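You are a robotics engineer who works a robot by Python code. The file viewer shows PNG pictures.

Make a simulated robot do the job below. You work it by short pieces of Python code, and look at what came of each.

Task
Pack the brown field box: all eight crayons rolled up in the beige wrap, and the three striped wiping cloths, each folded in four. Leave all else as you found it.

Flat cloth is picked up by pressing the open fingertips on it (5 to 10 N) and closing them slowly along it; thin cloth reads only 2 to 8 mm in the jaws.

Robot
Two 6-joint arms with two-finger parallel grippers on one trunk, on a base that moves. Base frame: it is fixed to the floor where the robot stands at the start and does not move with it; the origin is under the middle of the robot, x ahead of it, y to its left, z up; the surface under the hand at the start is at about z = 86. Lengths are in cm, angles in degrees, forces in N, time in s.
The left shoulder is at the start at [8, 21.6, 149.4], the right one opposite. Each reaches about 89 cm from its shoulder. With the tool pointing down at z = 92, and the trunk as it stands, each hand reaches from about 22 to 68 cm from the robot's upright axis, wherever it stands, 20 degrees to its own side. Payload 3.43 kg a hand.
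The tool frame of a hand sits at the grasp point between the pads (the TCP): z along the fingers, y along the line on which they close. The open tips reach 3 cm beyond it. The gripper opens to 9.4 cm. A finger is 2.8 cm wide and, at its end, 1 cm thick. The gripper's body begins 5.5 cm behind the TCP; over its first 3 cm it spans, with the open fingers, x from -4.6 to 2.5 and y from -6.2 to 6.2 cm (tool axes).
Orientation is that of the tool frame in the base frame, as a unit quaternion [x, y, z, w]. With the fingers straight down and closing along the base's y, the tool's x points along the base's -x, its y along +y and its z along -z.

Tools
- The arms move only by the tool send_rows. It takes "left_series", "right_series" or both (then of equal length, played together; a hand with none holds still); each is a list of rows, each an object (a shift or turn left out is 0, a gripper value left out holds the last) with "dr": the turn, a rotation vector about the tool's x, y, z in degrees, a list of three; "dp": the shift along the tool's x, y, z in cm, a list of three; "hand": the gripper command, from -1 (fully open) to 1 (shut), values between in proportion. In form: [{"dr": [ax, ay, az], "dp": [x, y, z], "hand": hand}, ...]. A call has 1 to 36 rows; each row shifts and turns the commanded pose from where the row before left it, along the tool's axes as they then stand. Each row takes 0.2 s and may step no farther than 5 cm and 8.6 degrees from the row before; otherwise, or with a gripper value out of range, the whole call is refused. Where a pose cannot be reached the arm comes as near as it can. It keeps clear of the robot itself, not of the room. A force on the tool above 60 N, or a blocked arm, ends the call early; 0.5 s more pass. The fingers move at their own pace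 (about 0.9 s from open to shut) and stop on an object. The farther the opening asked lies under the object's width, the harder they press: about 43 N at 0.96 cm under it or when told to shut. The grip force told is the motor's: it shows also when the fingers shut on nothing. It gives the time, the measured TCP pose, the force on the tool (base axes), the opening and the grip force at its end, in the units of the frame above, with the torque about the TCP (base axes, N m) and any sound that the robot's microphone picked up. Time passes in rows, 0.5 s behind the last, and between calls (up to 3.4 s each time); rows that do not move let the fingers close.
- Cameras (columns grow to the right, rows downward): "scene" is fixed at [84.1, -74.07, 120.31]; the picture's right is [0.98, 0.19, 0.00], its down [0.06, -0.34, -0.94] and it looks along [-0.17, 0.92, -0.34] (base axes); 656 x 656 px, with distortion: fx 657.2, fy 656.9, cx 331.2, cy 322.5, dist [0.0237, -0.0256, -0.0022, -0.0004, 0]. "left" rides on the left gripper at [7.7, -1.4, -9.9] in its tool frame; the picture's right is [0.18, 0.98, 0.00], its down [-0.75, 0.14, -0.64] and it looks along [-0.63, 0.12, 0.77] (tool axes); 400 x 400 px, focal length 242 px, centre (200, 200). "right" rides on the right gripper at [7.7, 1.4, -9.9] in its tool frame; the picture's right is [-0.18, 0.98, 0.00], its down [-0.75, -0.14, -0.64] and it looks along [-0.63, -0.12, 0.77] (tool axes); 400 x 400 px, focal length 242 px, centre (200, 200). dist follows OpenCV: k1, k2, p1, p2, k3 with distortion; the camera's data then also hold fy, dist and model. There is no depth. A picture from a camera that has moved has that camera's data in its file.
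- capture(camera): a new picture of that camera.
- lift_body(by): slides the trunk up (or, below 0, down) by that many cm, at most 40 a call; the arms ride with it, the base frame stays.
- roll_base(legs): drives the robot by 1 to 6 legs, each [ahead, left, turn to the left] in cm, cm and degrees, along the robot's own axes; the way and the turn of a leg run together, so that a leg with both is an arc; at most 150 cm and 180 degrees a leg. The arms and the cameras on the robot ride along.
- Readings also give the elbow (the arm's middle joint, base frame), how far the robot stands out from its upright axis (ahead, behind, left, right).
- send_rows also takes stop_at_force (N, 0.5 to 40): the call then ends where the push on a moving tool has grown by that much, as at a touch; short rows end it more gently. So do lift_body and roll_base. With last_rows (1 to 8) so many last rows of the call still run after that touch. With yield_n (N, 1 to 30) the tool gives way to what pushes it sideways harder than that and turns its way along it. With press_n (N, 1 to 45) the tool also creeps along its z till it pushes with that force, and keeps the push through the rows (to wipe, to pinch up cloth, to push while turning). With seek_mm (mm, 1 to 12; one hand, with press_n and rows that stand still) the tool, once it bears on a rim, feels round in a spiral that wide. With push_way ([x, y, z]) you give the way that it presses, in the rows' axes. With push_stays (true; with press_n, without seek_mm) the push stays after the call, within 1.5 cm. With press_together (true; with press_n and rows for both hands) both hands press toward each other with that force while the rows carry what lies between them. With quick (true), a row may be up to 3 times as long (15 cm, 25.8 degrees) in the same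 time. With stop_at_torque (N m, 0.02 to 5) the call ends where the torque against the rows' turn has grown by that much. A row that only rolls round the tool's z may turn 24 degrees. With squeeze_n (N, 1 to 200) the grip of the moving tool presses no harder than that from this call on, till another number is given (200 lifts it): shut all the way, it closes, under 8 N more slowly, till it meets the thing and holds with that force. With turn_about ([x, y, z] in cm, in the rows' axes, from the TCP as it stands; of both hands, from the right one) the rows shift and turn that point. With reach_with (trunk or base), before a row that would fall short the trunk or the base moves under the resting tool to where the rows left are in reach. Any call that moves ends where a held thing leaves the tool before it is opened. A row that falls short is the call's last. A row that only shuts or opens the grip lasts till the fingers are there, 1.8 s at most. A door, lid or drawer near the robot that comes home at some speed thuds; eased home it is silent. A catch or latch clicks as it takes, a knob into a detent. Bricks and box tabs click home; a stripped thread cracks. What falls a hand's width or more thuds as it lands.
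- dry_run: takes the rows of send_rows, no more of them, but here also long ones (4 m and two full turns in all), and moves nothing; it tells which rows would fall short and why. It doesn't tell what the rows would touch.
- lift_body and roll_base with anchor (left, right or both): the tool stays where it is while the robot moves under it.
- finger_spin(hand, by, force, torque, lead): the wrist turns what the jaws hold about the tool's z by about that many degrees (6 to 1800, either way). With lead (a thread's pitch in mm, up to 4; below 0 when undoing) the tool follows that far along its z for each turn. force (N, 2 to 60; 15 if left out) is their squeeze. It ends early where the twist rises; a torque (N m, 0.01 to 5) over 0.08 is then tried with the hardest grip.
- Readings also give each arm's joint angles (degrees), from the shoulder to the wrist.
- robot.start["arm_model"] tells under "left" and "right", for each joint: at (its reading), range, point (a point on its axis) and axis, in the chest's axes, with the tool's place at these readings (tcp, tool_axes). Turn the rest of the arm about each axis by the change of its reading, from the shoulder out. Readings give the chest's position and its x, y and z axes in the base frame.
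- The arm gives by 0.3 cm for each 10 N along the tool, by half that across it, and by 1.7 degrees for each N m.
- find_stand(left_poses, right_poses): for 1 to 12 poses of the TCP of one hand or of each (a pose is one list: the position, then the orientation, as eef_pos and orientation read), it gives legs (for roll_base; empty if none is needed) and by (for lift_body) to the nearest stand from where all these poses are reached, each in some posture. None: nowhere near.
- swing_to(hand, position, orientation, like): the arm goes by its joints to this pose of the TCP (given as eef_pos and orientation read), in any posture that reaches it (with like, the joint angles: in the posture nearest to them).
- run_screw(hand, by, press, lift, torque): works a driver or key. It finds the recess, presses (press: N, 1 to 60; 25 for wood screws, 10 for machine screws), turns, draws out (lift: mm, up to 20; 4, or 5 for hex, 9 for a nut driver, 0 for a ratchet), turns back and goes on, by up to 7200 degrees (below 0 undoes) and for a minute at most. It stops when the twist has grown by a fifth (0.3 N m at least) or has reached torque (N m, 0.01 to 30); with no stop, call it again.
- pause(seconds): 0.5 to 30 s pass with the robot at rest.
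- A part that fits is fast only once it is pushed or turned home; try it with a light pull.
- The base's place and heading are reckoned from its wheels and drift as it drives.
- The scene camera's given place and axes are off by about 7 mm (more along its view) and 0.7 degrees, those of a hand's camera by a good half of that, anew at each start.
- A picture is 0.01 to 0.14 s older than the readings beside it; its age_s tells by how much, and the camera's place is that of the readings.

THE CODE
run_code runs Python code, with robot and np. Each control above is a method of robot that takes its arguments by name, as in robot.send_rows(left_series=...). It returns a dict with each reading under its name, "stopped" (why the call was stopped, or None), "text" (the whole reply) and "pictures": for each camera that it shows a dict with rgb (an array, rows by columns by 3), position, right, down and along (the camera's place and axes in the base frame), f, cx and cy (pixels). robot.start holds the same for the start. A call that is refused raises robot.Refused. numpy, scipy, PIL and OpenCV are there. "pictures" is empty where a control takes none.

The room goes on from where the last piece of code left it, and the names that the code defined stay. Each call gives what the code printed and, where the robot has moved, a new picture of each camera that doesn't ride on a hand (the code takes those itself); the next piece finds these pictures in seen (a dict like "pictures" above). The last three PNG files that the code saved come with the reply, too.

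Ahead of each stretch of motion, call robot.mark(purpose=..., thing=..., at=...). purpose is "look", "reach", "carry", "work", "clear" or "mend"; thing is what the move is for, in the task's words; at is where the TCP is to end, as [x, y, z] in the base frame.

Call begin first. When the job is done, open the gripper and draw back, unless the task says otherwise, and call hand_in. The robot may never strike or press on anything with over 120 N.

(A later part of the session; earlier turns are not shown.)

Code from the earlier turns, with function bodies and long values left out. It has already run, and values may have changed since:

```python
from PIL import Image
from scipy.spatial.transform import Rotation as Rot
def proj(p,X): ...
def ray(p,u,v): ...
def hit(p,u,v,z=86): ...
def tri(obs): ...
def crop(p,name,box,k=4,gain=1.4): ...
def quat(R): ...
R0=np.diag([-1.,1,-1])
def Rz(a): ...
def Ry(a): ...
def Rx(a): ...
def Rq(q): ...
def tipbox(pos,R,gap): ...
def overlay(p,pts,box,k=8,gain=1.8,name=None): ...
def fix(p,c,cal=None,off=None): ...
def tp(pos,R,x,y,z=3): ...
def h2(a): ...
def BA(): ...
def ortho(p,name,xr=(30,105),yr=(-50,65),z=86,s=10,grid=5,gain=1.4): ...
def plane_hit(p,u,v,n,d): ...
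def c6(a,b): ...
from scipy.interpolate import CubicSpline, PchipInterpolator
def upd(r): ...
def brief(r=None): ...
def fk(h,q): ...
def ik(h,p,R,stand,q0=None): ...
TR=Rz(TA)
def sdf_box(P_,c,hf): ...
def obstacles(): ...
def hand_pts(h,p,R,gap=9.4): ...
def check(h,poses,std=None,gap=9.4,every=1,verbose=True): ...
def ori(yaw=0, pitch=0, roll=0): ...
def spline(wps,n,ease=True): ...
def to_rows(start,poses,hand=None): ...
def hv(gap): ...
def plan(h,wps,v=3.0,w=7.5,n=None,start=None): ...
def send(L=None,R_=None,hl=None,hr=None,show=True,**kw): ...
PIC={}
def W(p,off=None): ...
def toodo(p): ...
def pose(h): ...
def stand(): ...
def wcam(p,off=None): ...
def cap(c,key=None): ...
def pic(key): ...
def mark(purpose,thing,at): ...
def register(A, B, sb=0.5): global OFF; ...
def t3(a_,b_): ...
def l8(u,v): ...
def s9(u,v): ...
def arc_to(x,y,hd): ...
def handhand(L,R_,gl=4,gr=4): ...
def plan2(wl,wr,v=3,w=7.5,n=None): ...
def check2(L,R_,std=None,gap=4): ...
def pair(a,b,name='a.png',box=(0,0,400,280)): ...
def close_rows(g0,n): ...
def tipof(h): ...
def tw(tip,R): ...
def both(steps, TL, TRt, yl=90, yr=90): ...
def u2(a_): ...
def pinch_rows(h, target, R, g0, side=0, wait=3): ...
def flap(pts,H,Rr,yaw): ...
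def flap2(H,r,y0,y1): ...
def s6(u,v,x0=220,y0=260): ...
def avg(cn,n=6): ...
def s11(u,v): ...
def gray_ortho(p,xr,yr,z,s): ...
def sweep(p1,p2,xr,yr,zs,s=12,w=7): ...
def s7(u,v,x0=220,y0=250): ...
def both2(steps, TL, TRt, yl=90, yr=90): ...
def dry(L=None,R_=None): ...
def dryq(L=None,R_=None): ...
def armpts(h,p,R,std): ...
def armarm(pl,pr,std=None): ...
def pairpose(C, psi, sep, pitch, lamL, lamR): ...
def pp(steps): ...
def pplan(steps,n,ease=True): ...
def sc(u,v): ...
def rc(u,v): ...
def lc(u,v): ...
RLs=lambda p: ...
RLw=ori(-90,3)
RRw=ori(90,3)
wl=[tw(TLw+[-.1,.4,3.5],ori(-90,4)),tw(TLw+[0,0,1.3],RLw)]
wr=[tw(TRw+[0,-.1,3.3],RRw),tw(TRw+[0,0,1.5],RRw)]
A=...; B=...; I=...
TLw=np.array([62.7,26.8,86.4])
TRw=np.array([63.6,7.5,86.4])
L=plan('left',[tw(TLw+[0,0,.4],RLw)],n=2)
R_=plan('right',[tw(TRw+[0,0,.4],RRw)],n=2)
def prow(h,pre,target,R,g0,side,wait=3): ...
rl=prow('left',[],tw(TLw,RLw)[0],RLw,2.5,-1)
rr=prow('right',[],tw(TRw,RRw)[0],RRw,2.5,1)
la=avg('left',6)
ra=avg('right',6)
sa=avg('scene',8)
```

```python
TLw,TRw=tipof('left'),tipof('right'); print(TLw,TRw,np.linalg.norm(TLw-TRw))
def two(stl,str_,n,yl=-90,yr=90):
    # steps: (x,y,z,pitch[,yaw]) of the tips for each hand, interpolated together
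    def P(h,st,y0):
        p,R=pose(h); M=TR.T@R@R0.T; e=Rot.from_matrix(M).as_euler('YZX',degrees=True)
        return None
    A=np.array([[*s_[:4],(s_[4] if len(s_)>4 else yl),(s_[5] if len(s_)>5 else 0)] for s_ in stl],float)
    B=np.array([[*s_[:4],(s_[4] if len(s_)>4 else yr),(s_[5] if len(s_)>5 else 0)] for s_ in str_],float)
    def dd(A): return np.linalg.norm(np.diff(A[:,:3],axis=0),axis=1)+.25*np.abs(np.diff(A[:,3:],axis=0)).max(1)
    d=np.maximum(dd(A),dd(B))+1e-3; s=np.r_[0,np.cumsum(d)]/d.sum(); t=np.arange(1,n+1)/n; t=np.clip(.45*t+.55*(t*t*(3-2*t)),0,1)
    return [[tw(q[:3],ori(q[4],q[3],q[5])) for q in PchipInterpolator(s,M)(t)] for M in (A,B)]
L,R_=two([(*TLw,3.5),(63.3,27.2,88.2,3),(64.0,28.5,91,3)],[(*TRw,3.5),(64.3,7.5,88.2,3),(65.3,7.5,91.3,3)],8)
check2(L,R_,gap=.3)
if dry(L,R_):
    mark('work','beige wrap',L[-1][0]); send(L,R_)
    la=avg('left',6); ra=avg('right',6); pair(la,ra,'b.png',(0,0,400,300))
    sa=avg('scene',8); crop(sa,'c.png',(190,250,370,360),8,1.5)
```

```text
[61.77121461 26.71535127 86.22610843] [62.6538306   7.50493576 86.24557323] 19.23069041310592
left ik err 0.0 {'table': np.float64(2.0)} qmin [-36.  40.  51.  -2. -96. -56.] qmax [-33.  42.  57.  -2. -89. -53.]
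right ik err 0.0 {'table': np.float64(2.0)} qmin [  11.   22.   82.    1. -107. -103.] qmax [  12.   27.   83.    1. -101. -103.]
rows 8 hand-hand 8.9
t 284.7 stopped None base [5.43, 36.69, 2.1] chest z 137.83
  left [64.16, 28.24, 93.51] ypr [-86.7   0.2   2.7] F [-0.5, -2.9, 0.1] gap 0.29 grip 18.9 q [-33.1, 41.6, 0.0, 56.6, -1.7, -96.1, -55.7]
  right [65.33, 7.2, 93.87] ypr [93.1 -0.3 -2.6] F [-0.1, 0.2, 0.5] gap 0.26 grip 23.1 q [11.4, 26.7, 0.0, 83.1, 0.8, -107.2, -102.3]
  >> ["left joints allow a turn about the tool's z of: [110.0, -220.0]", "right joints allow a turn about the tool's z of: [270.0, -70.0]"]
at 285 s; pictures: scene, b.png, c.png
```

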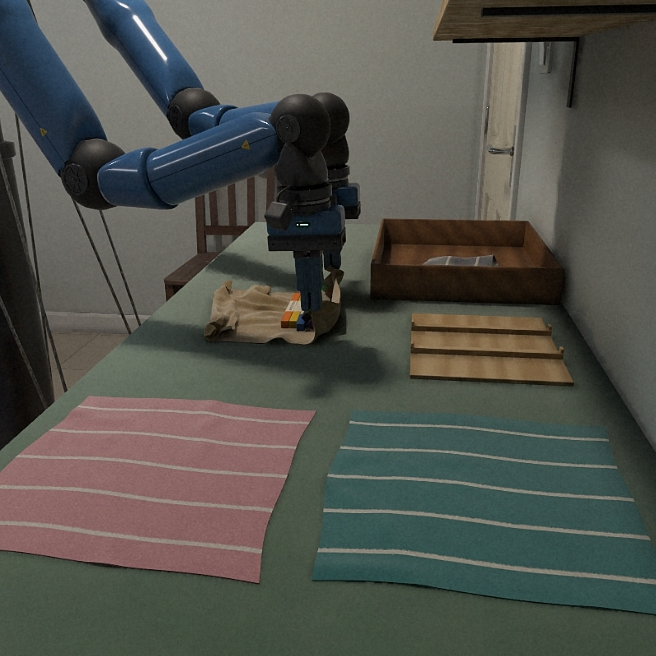

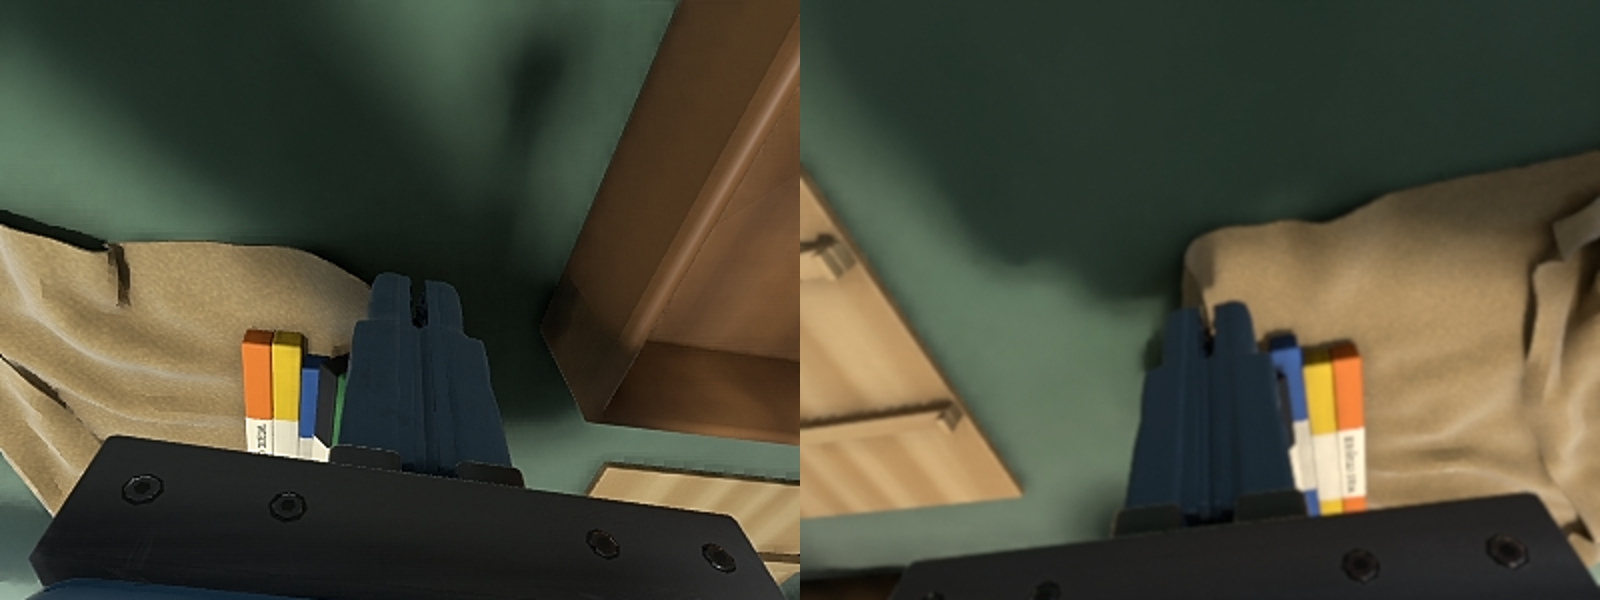

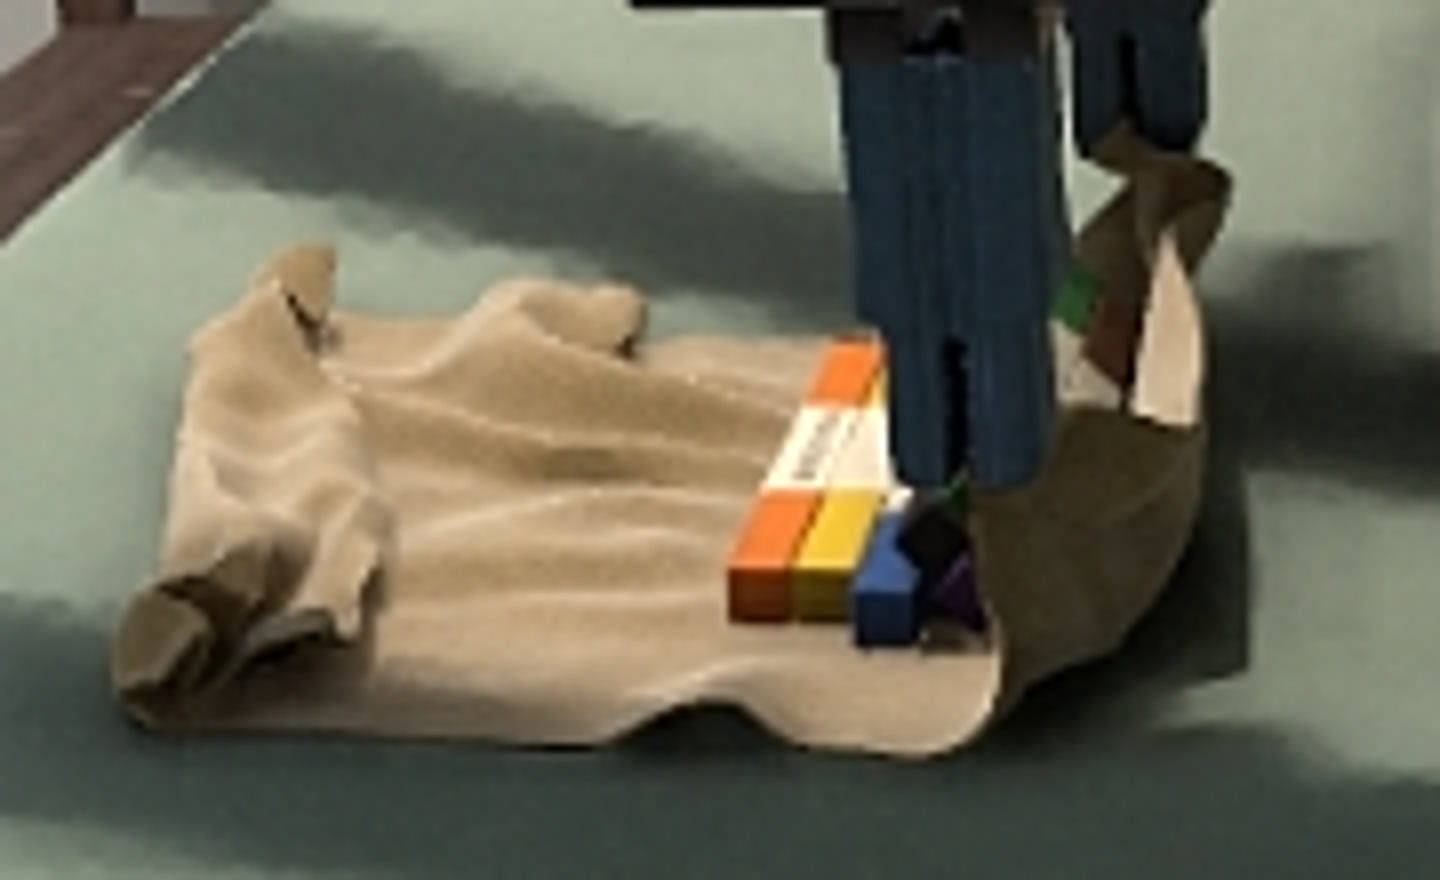

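```python
TLw,TRw=tipof('left'),tipof('right')
L,R_=two([(*TLw,3),(62.3,29.2,93.3,10),(58.5,29.1,95.0,22)],[(*TRw,3),(63.8,7.3,93.8,10),(60,7.1,95.7,22)],12)
check2(L,R_,gap=.3)
if dry(L,R_):
    mark('work','beige wrap',L[-1][0]); send(L,R_)
    la=avg('left',6); ra=avg('right',6); pair(la,ra,'b.png',(0,0,400,300))
    sa=avg('scene',8); crop(sa,'c.png',(190,230,370,360),7,1.5)
```

```text
left ik err 0.0 {} qmin [ -41.   23.   60.  -15. -101.  -56.] qmax [-33.  40.  93.  -2. -97. -52.]
right ik err 0.0 {} qmin [  11.   10.   85.    1. -108. -104.] qmax [  16.   26.  114.    6. -103. -103.]
rows 12 hand-hand 10.8
t 287.6 stopped None base [5.43, 36.69, 2.1] chest z 137.83
  left [57.78, 28.79, 97.83] ypr [-86.9   0.3  21.6] F [-1.7, -3.2, -0.2] gap 0.26 grip 18.2 q [-41.0, 23.6, 0.0, 92.7, -14.8, -99.8, -52.5]
  right [59.09, 6.75, 98.45] ypr [ 93.7  -0.  -22. ] F [-0.2, -1.8, 1.8] gap 0.24 grip 23.0 q [15.8, 9.8, 0.0, 114.3, 6.6, -103.0, -104.9]
  >> ["left joints allow a turn about the tool's z of: [120.0, -220.0]", "right joints allow a turn about the tool's z of: [270.0, -60.0]"]
at 288 s; pictures: scene, b.png, c.png
```

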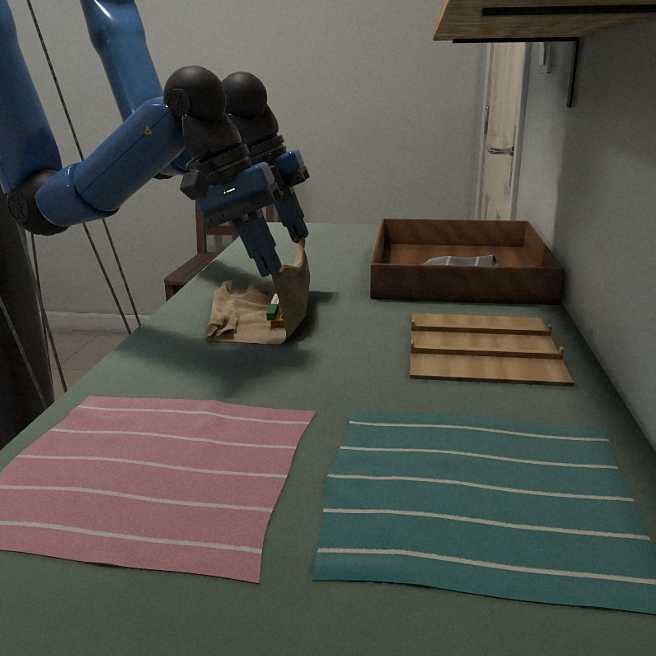

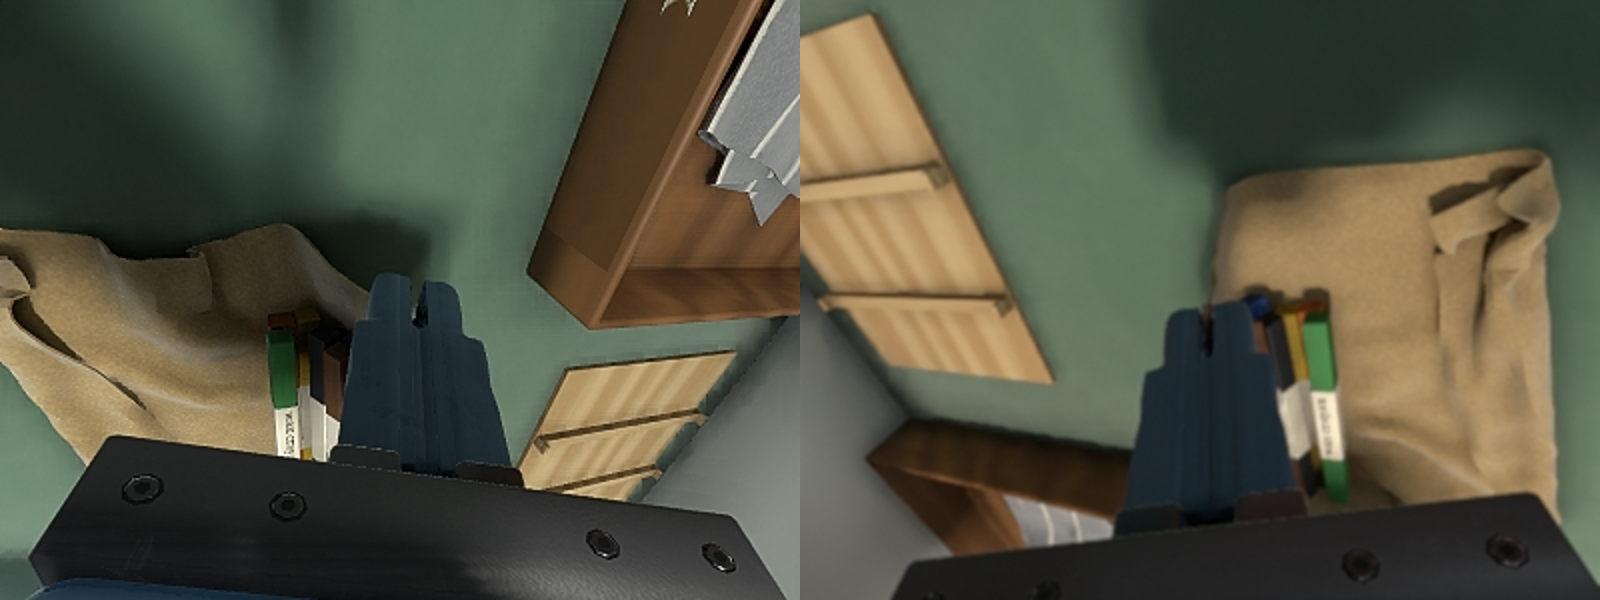

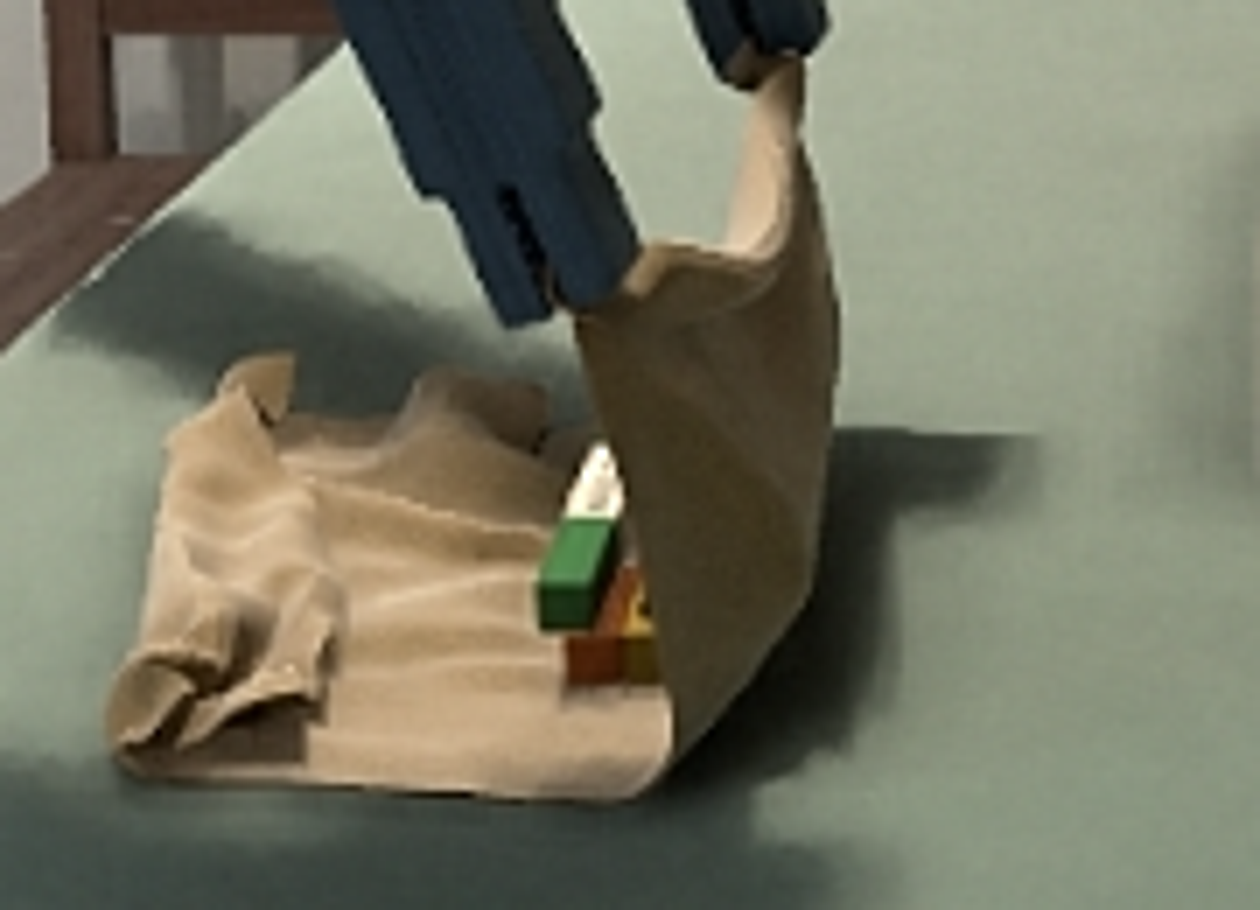

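```python
TLw,TRw=tipof('left'),tipof('right')
L,R_=two([(*TLw,22),(55.3,29.0,93.2,28),(53.2,28.7,90.3,30),(53.6,28.4,88.0,28)],[(*TRw,22),(56.8,6.7,93.7,28),(54.6,6.7,90.5,30),(55.0,6.9,87.8,28)],11)
check2(L,R_,gap=.3)
if dry(L,R_):
    mark('work','beige wrap',L[-1][0]); send(L,R_)
    la=avg('left',6); ra=avg('right',6); pair(la,ra,'b.png',(0,0,400,300))
    sa=avg('scene',8); crop(sa,'c.png',(190,250,370,360),8,1.5)
```

```text
left ik err 0.0 {'table': np.float64(2.8)} qmin [-49.  12.  94. -23. -99. -52.] qmax [-42.  22.  99. -16. -87. -43.]
right ik err 0.0 {'table': np.float64(2.6)} qmin [  16.   -6.  115.    7. -102. -110.] qmax [  20.    8.  121.   11.  -83. -105.]
rows 11 hand-hand 11.1
t 290.4 stopped None base [5.43, 36.69, 2.1] chest z 137.83
  left [52.59, 28.13, 90.64] ypr [-86.4  -0.2  28.3] F [-1.2, -1.7, 1.0] gap 0.26 grip 18.3 q [-47.8, 12.7, 0.0, 93.7, -21.1, -87.2, -43.0]
  right [53.91, 6.66, 90.41] ypr [ 93.1   0.1 -28.2] F [1.0, -2.2, 1.9] gap 0.24 grip 22.6 q [19.2, -5.7, 0.0, 115.1, 9.5, -82.8, -109.4]
  >> ["left joints allow a turn about the tool's z of: [130.0, -210.0]", "right joints allow a turn about the tool's z of: [280.0, -60.0]"]
at 290 s; pictures: scene, b.png, c.png
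```

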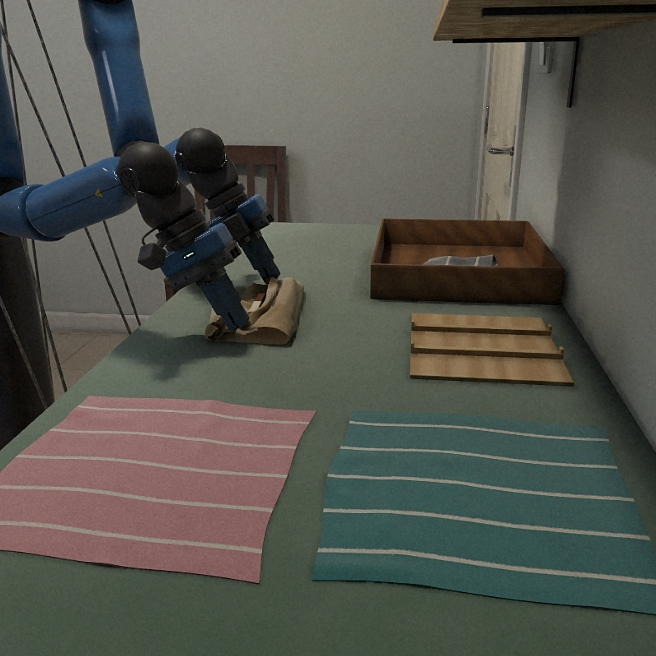

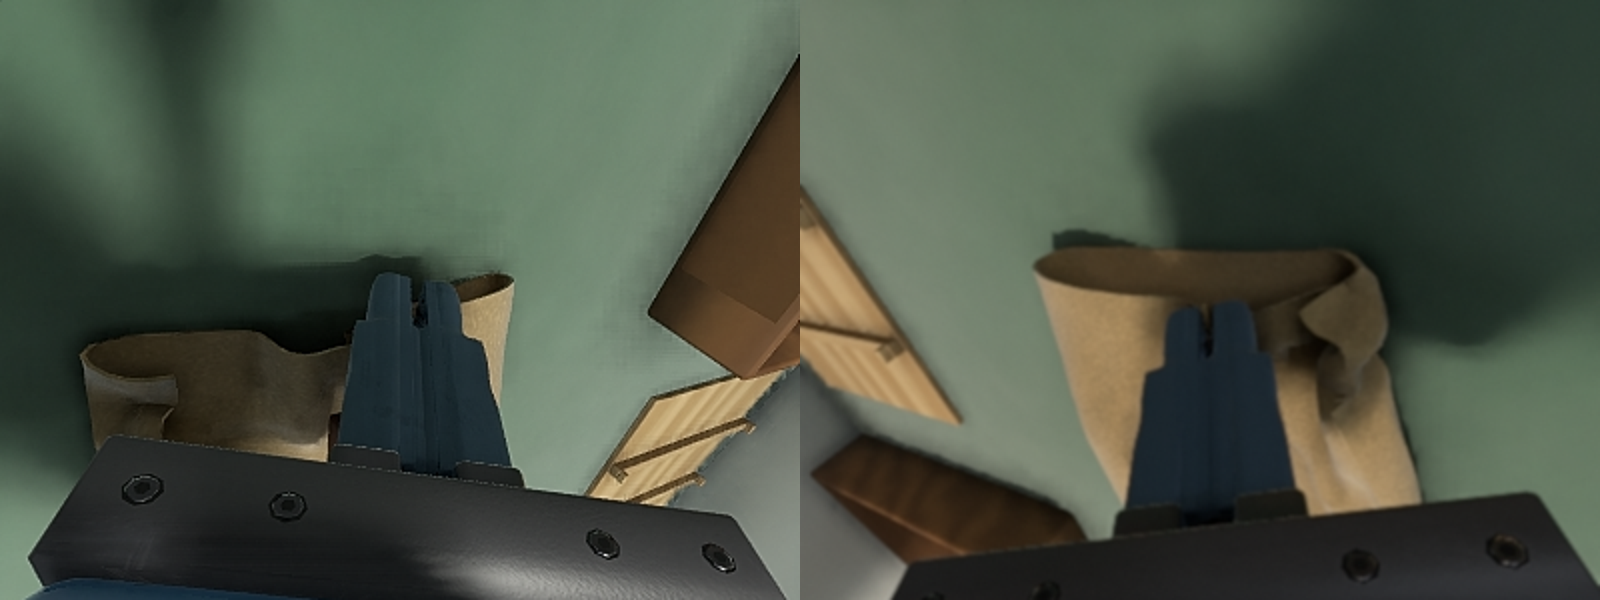

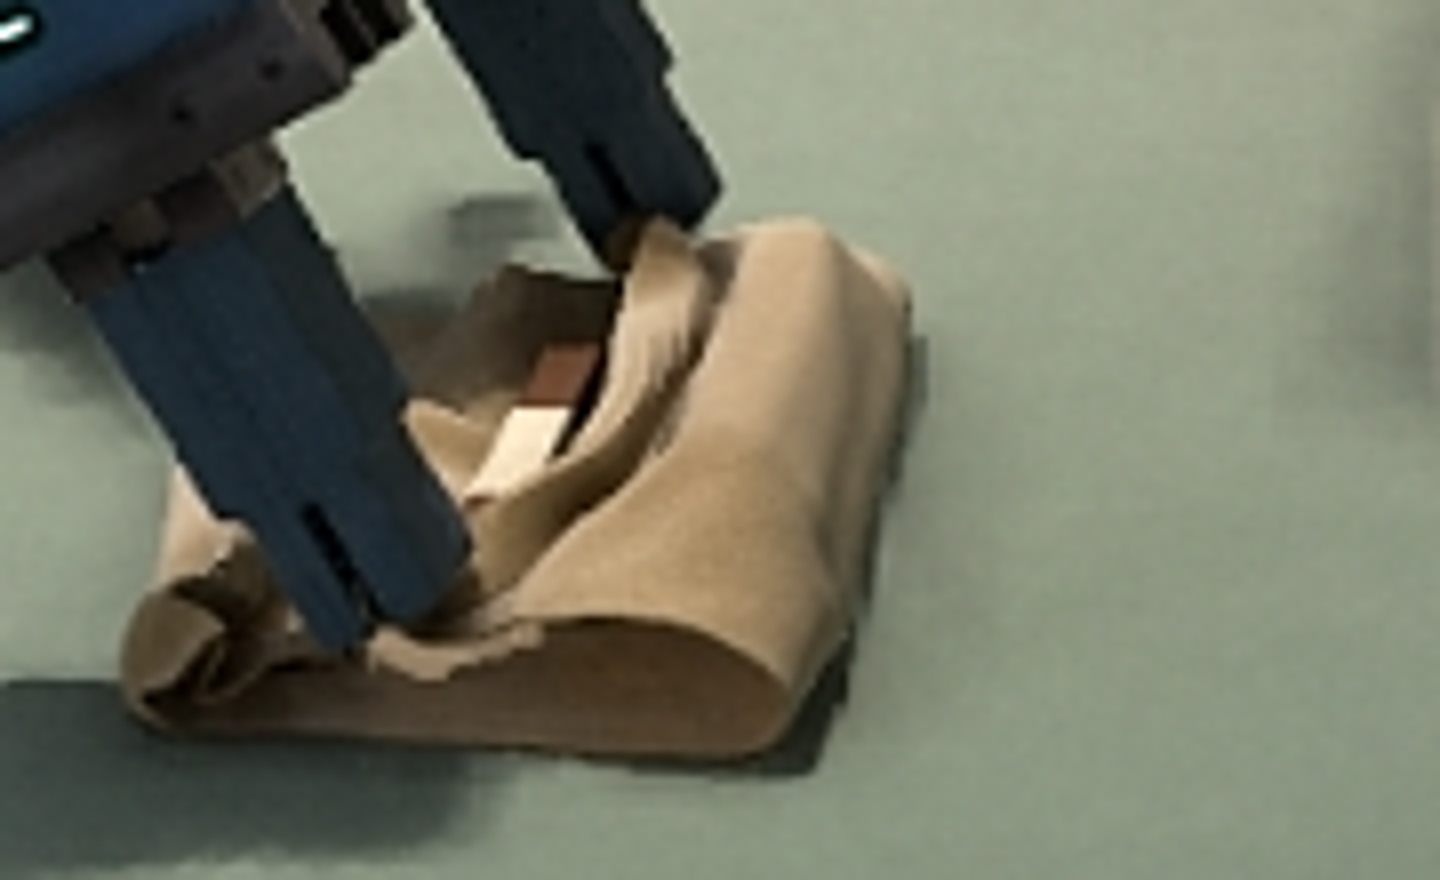

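```python
def sc8(u,v): return (190+u/8,250+v/8)
for nm,(u,v),z in [('brown L end near top',(540,347),87.35),('brown L end far top',(603,345),87.35),('label near',(470,490),87.35),('far side R',(845,630),87),('far side L',(905,300),87),('fold R',(795,690),87),('hem mid low',(600,440),87.6)]:
    print(nm,hit(sa,*sc8(u,v),z).round(1))
print(tipof('left'),tipof('right'))
A=crop(la,None,(20,120,280,250),5,2.0); A.save('b.png')
crop(ra,None,(100,100,330,260),5,2.0).save('a.png')
print(hit(la,166,212,87).round(1),hit(la,45,172,87).round(1),hit(la,255,140,87).round(1),hit(la,87,190,88).round(1))
```

```text
brown L end near top [52.9 22.3 87.4]
brown L end far top [54.1 22.6 87.4]
label near [54.1 13.8 87.4]
far side R [62.5  8.9 87. ]
far side L [59.1 27.7 87. ]
fold R [62.3  6.  87. ]
hem mid low [55.9 16.3 87.6]
[53.62210867 28.38299226 87.99958884] [55.05968519  6.91350933 87.76530481]
[52.4 23.2 87. ] [45.2 27.4 87. ] [58.3 29.1 87. ] [46.9 26.8 88. ]
at 290 s; pictures: b.png, a.png
```

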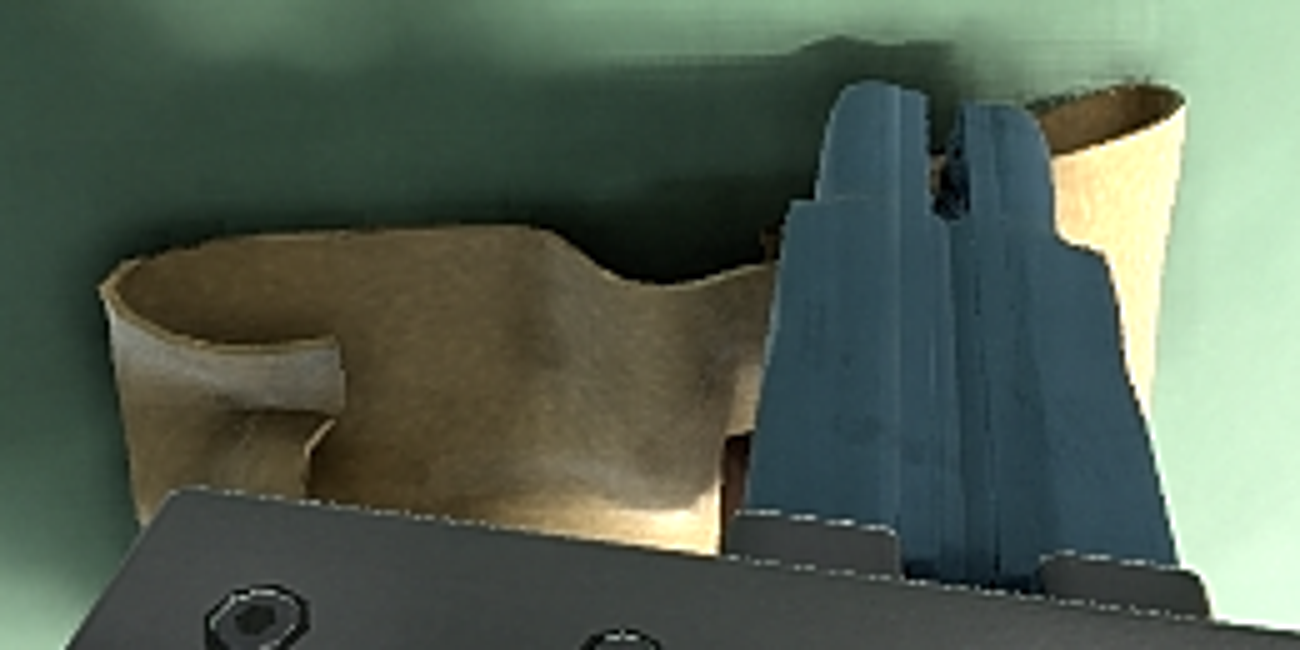

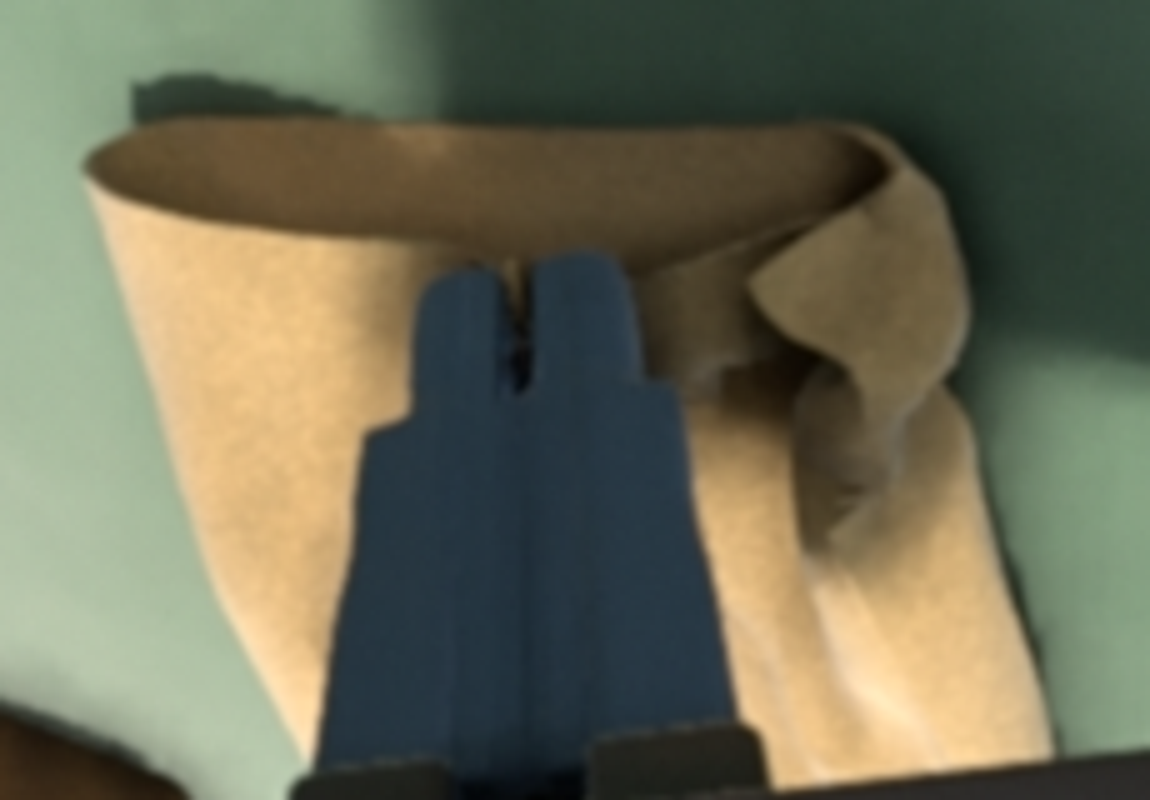

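```python
TLw,TRw=tipof('left'),tipof('right')
L,R_=two([(*TLw,28),(52.6,28.5,89.3,27),(50.7,28.4,89.2,25),(50.6,28.2,88.0,23),(53.0,28.5,87.8,22)],[(*TRw,28),(54.2,6.7,89.6,27),(52.3,6.6,89.8,25),(52.6,6.8,89.3,23),(55.4,6.9,88.2,22)],14)
check2(L,R_,gap=.3)
if dry(L,R_):
    mark('work','beige wrap',L[-1][0]); send(L,R_)
    la=avg('left',6); ra=avg('right',6); pair(la,ra,'b.png',(0,0,400,300))
    sa=avg('scene',8); crop(sa,'c.png',(190,250,370,360),8,1.5)
```

```text
left ik err 0.0 {'table': np.float64(2.8)} qmin [-49.  11.  93. -21. -94. -45.] qmax [-46.  15.  99. -16. -88. -43.]
right ik err 0.0 {'table': np.float64(3.0)} qmin [  18.   -7.  113.    7.  -92. -110.] qmax [  21.   -1.  121.   10.  -84. -108.]
rows 14 hand-hand 11.1
t 293.7 stopped None base [5.43, 36.69, 2.1] chest z 137.83
  left [52.28, 28.3, 90.52] ypr [-86.5  -0.1  22.3] F [-2.4, -1.2, -1.2] gap 0.26 grip 18.5 q [-46.1, 14.4, 0.0, 92.8, -16.2, -91.7, -45.0]
  right [54.57, 6.67, 91.06] ypr [ 93.5   0.  -22. ] F [0.4, -0.2, -0.3] gap 0.24 grip 22.5 q [17.7, -1.1, 0.0, 113.3, 7.1, -91.3, -107.8]
  >> ["left joints allow a turn about the tool's z of: [120.0, -210.0]", "right joints allow a turn about the tool's z of: [280.0, -60.0]"]
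at 294 s; pictures: scene, b.png, c.png
```

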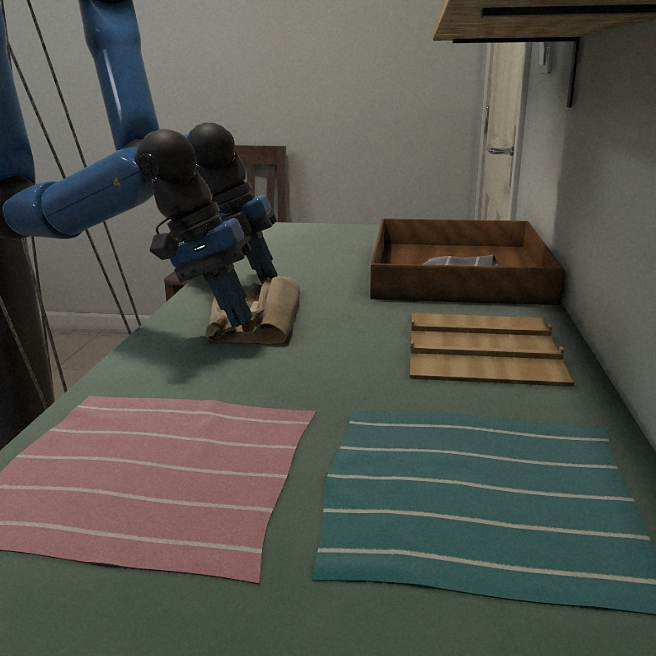

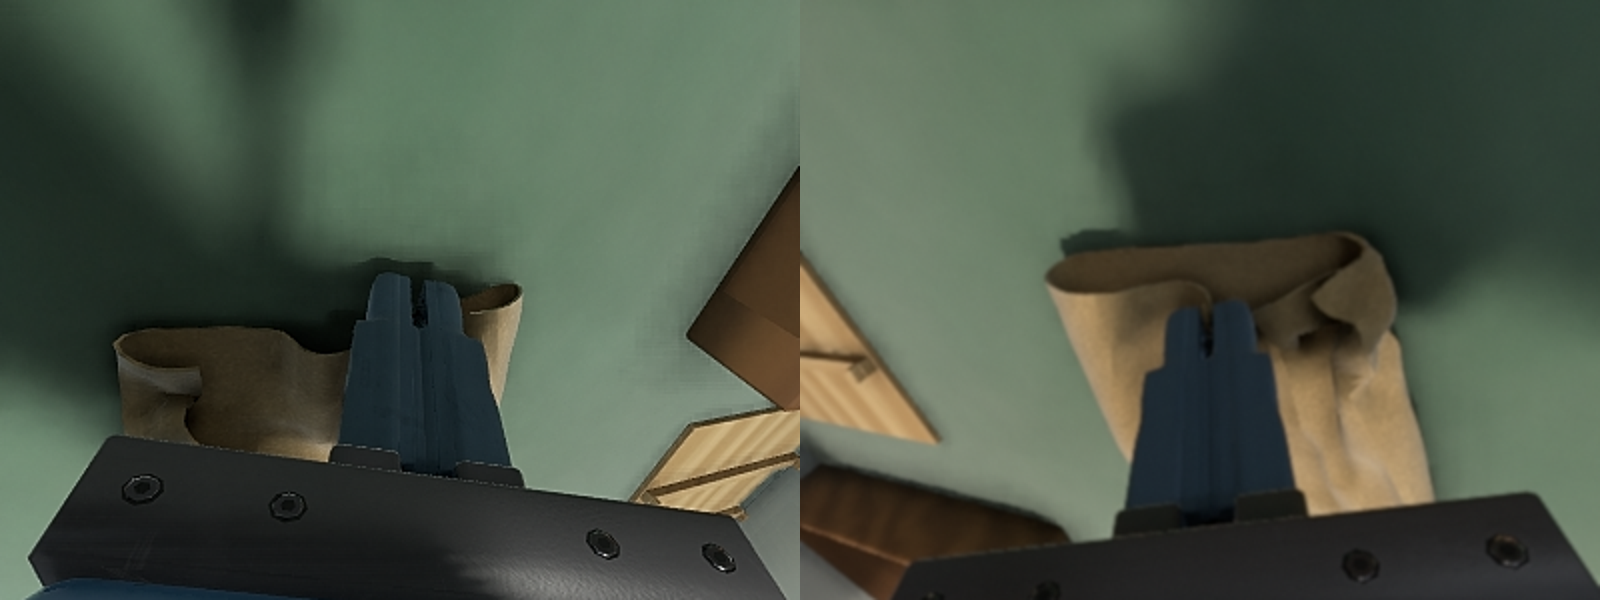

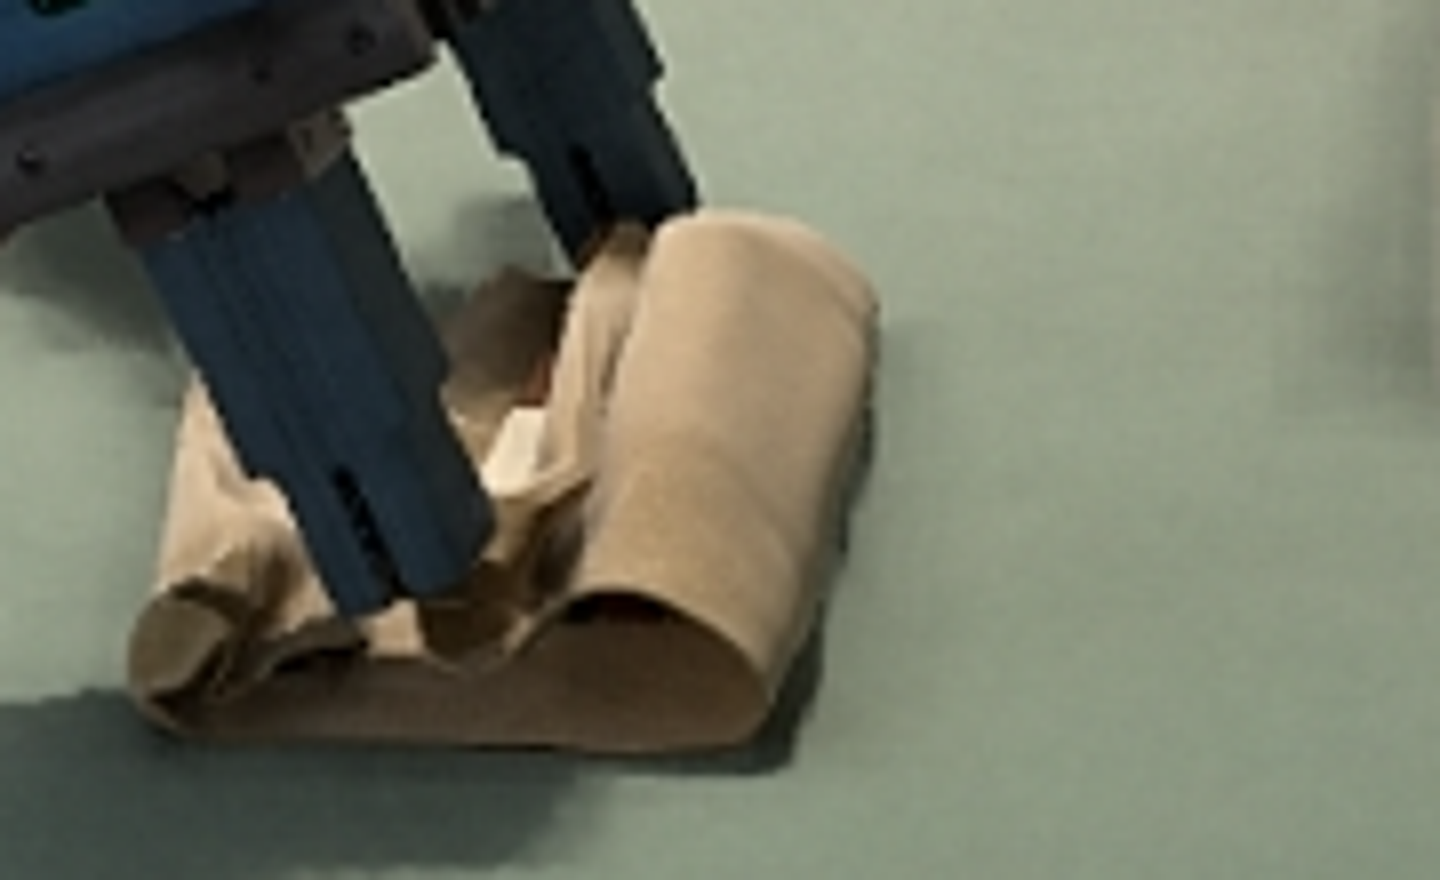

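```python
TLw,TRw=tipof('left'),tipof('right')
L1,R1=two([(*TLw,22),(*(TLw+[0,0,.4]),22)],[(*TRw,22),(*(TRw+[0,0,.4]),22)],4)
L2,R2=two([(*(TLw+[0,0,.4]),22),(50.3,28.4,88.8,17),(47.5,28.0,92.5,14)],[(*(TRw+[0,0,.4]),22),(53,6.6,89.9,19),(51.5,5.5,93,19)],7)
L=L1+L2; R_=R1+R2
check2(L,R_,gap=2.6)
if dry(L,R_):
    mark('reach','beige wrap',L[-1][0]); send(L,R_,hl=hv(2.7),hr=hv(2.7))
    la=avg('left',8); ra=avg('right',8); cap('left','w5l'); cap('right','w5r'); pair(la,ra,'b.png',(0,0,400,300))
    sa=avg('scene',8); crop(sa,'c.png',(190,250,370,360),8,1.5)
    A=ortho(la,None,(41,65),(12,33),87,33,2,1.8); B=ortho(ra,None,(41,65),(1,22),87,33,2,2.0)
    I=Image.new('RGB',(A.width*2,A.height)); I.paste(A,(0,0)); I.paste(B,(A.width,0)); I.save('a.png')
```

```text
left ik err 0.0 {'table': np.float64(2.4)} qmin [ -49.   14.   93.  -16. -108.  -45.] qmax [-46.  15. 103. -11. -92. -44.]
right ik err 0.0 {'table': np.float64(2.9)} qmin [  18.   -2.  113.    6. -104. -110.] qmax [  21.   -1.  124.    8.  -91. -108.]
rows 11 hand-hand 11.4
t 296.2 stopped None base [5.43, 36.69, 2.1] chest z 137.83
  left [47.15, 27.76, 95.46] ypr [-86.7   0.4  13.7] F [-1.3, -2.7, -1.3] gap 2.66 grip 0.1 q [-48.6, 15.1, 0.0, 102.7, -11.3, -108.8, -44.6]
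  right [50.79, 5.28, 95.82] ypr [ 93.5  -0.1 -18.9] F [-0.1, -1.7, -2.3] gap 2.64 grip 0.0 q [21.5, -1.5, 0.0, 123.5, 7.6, -104.5, -110.0]
  >> ["left joints allow a turn about the tool's z of: [120.0, -210.0]", "right joints allow a turn about the tool's z of: [280.0, -60.0]"]
at 296 s; pictures: scene, b.png, c.png, a.png
```

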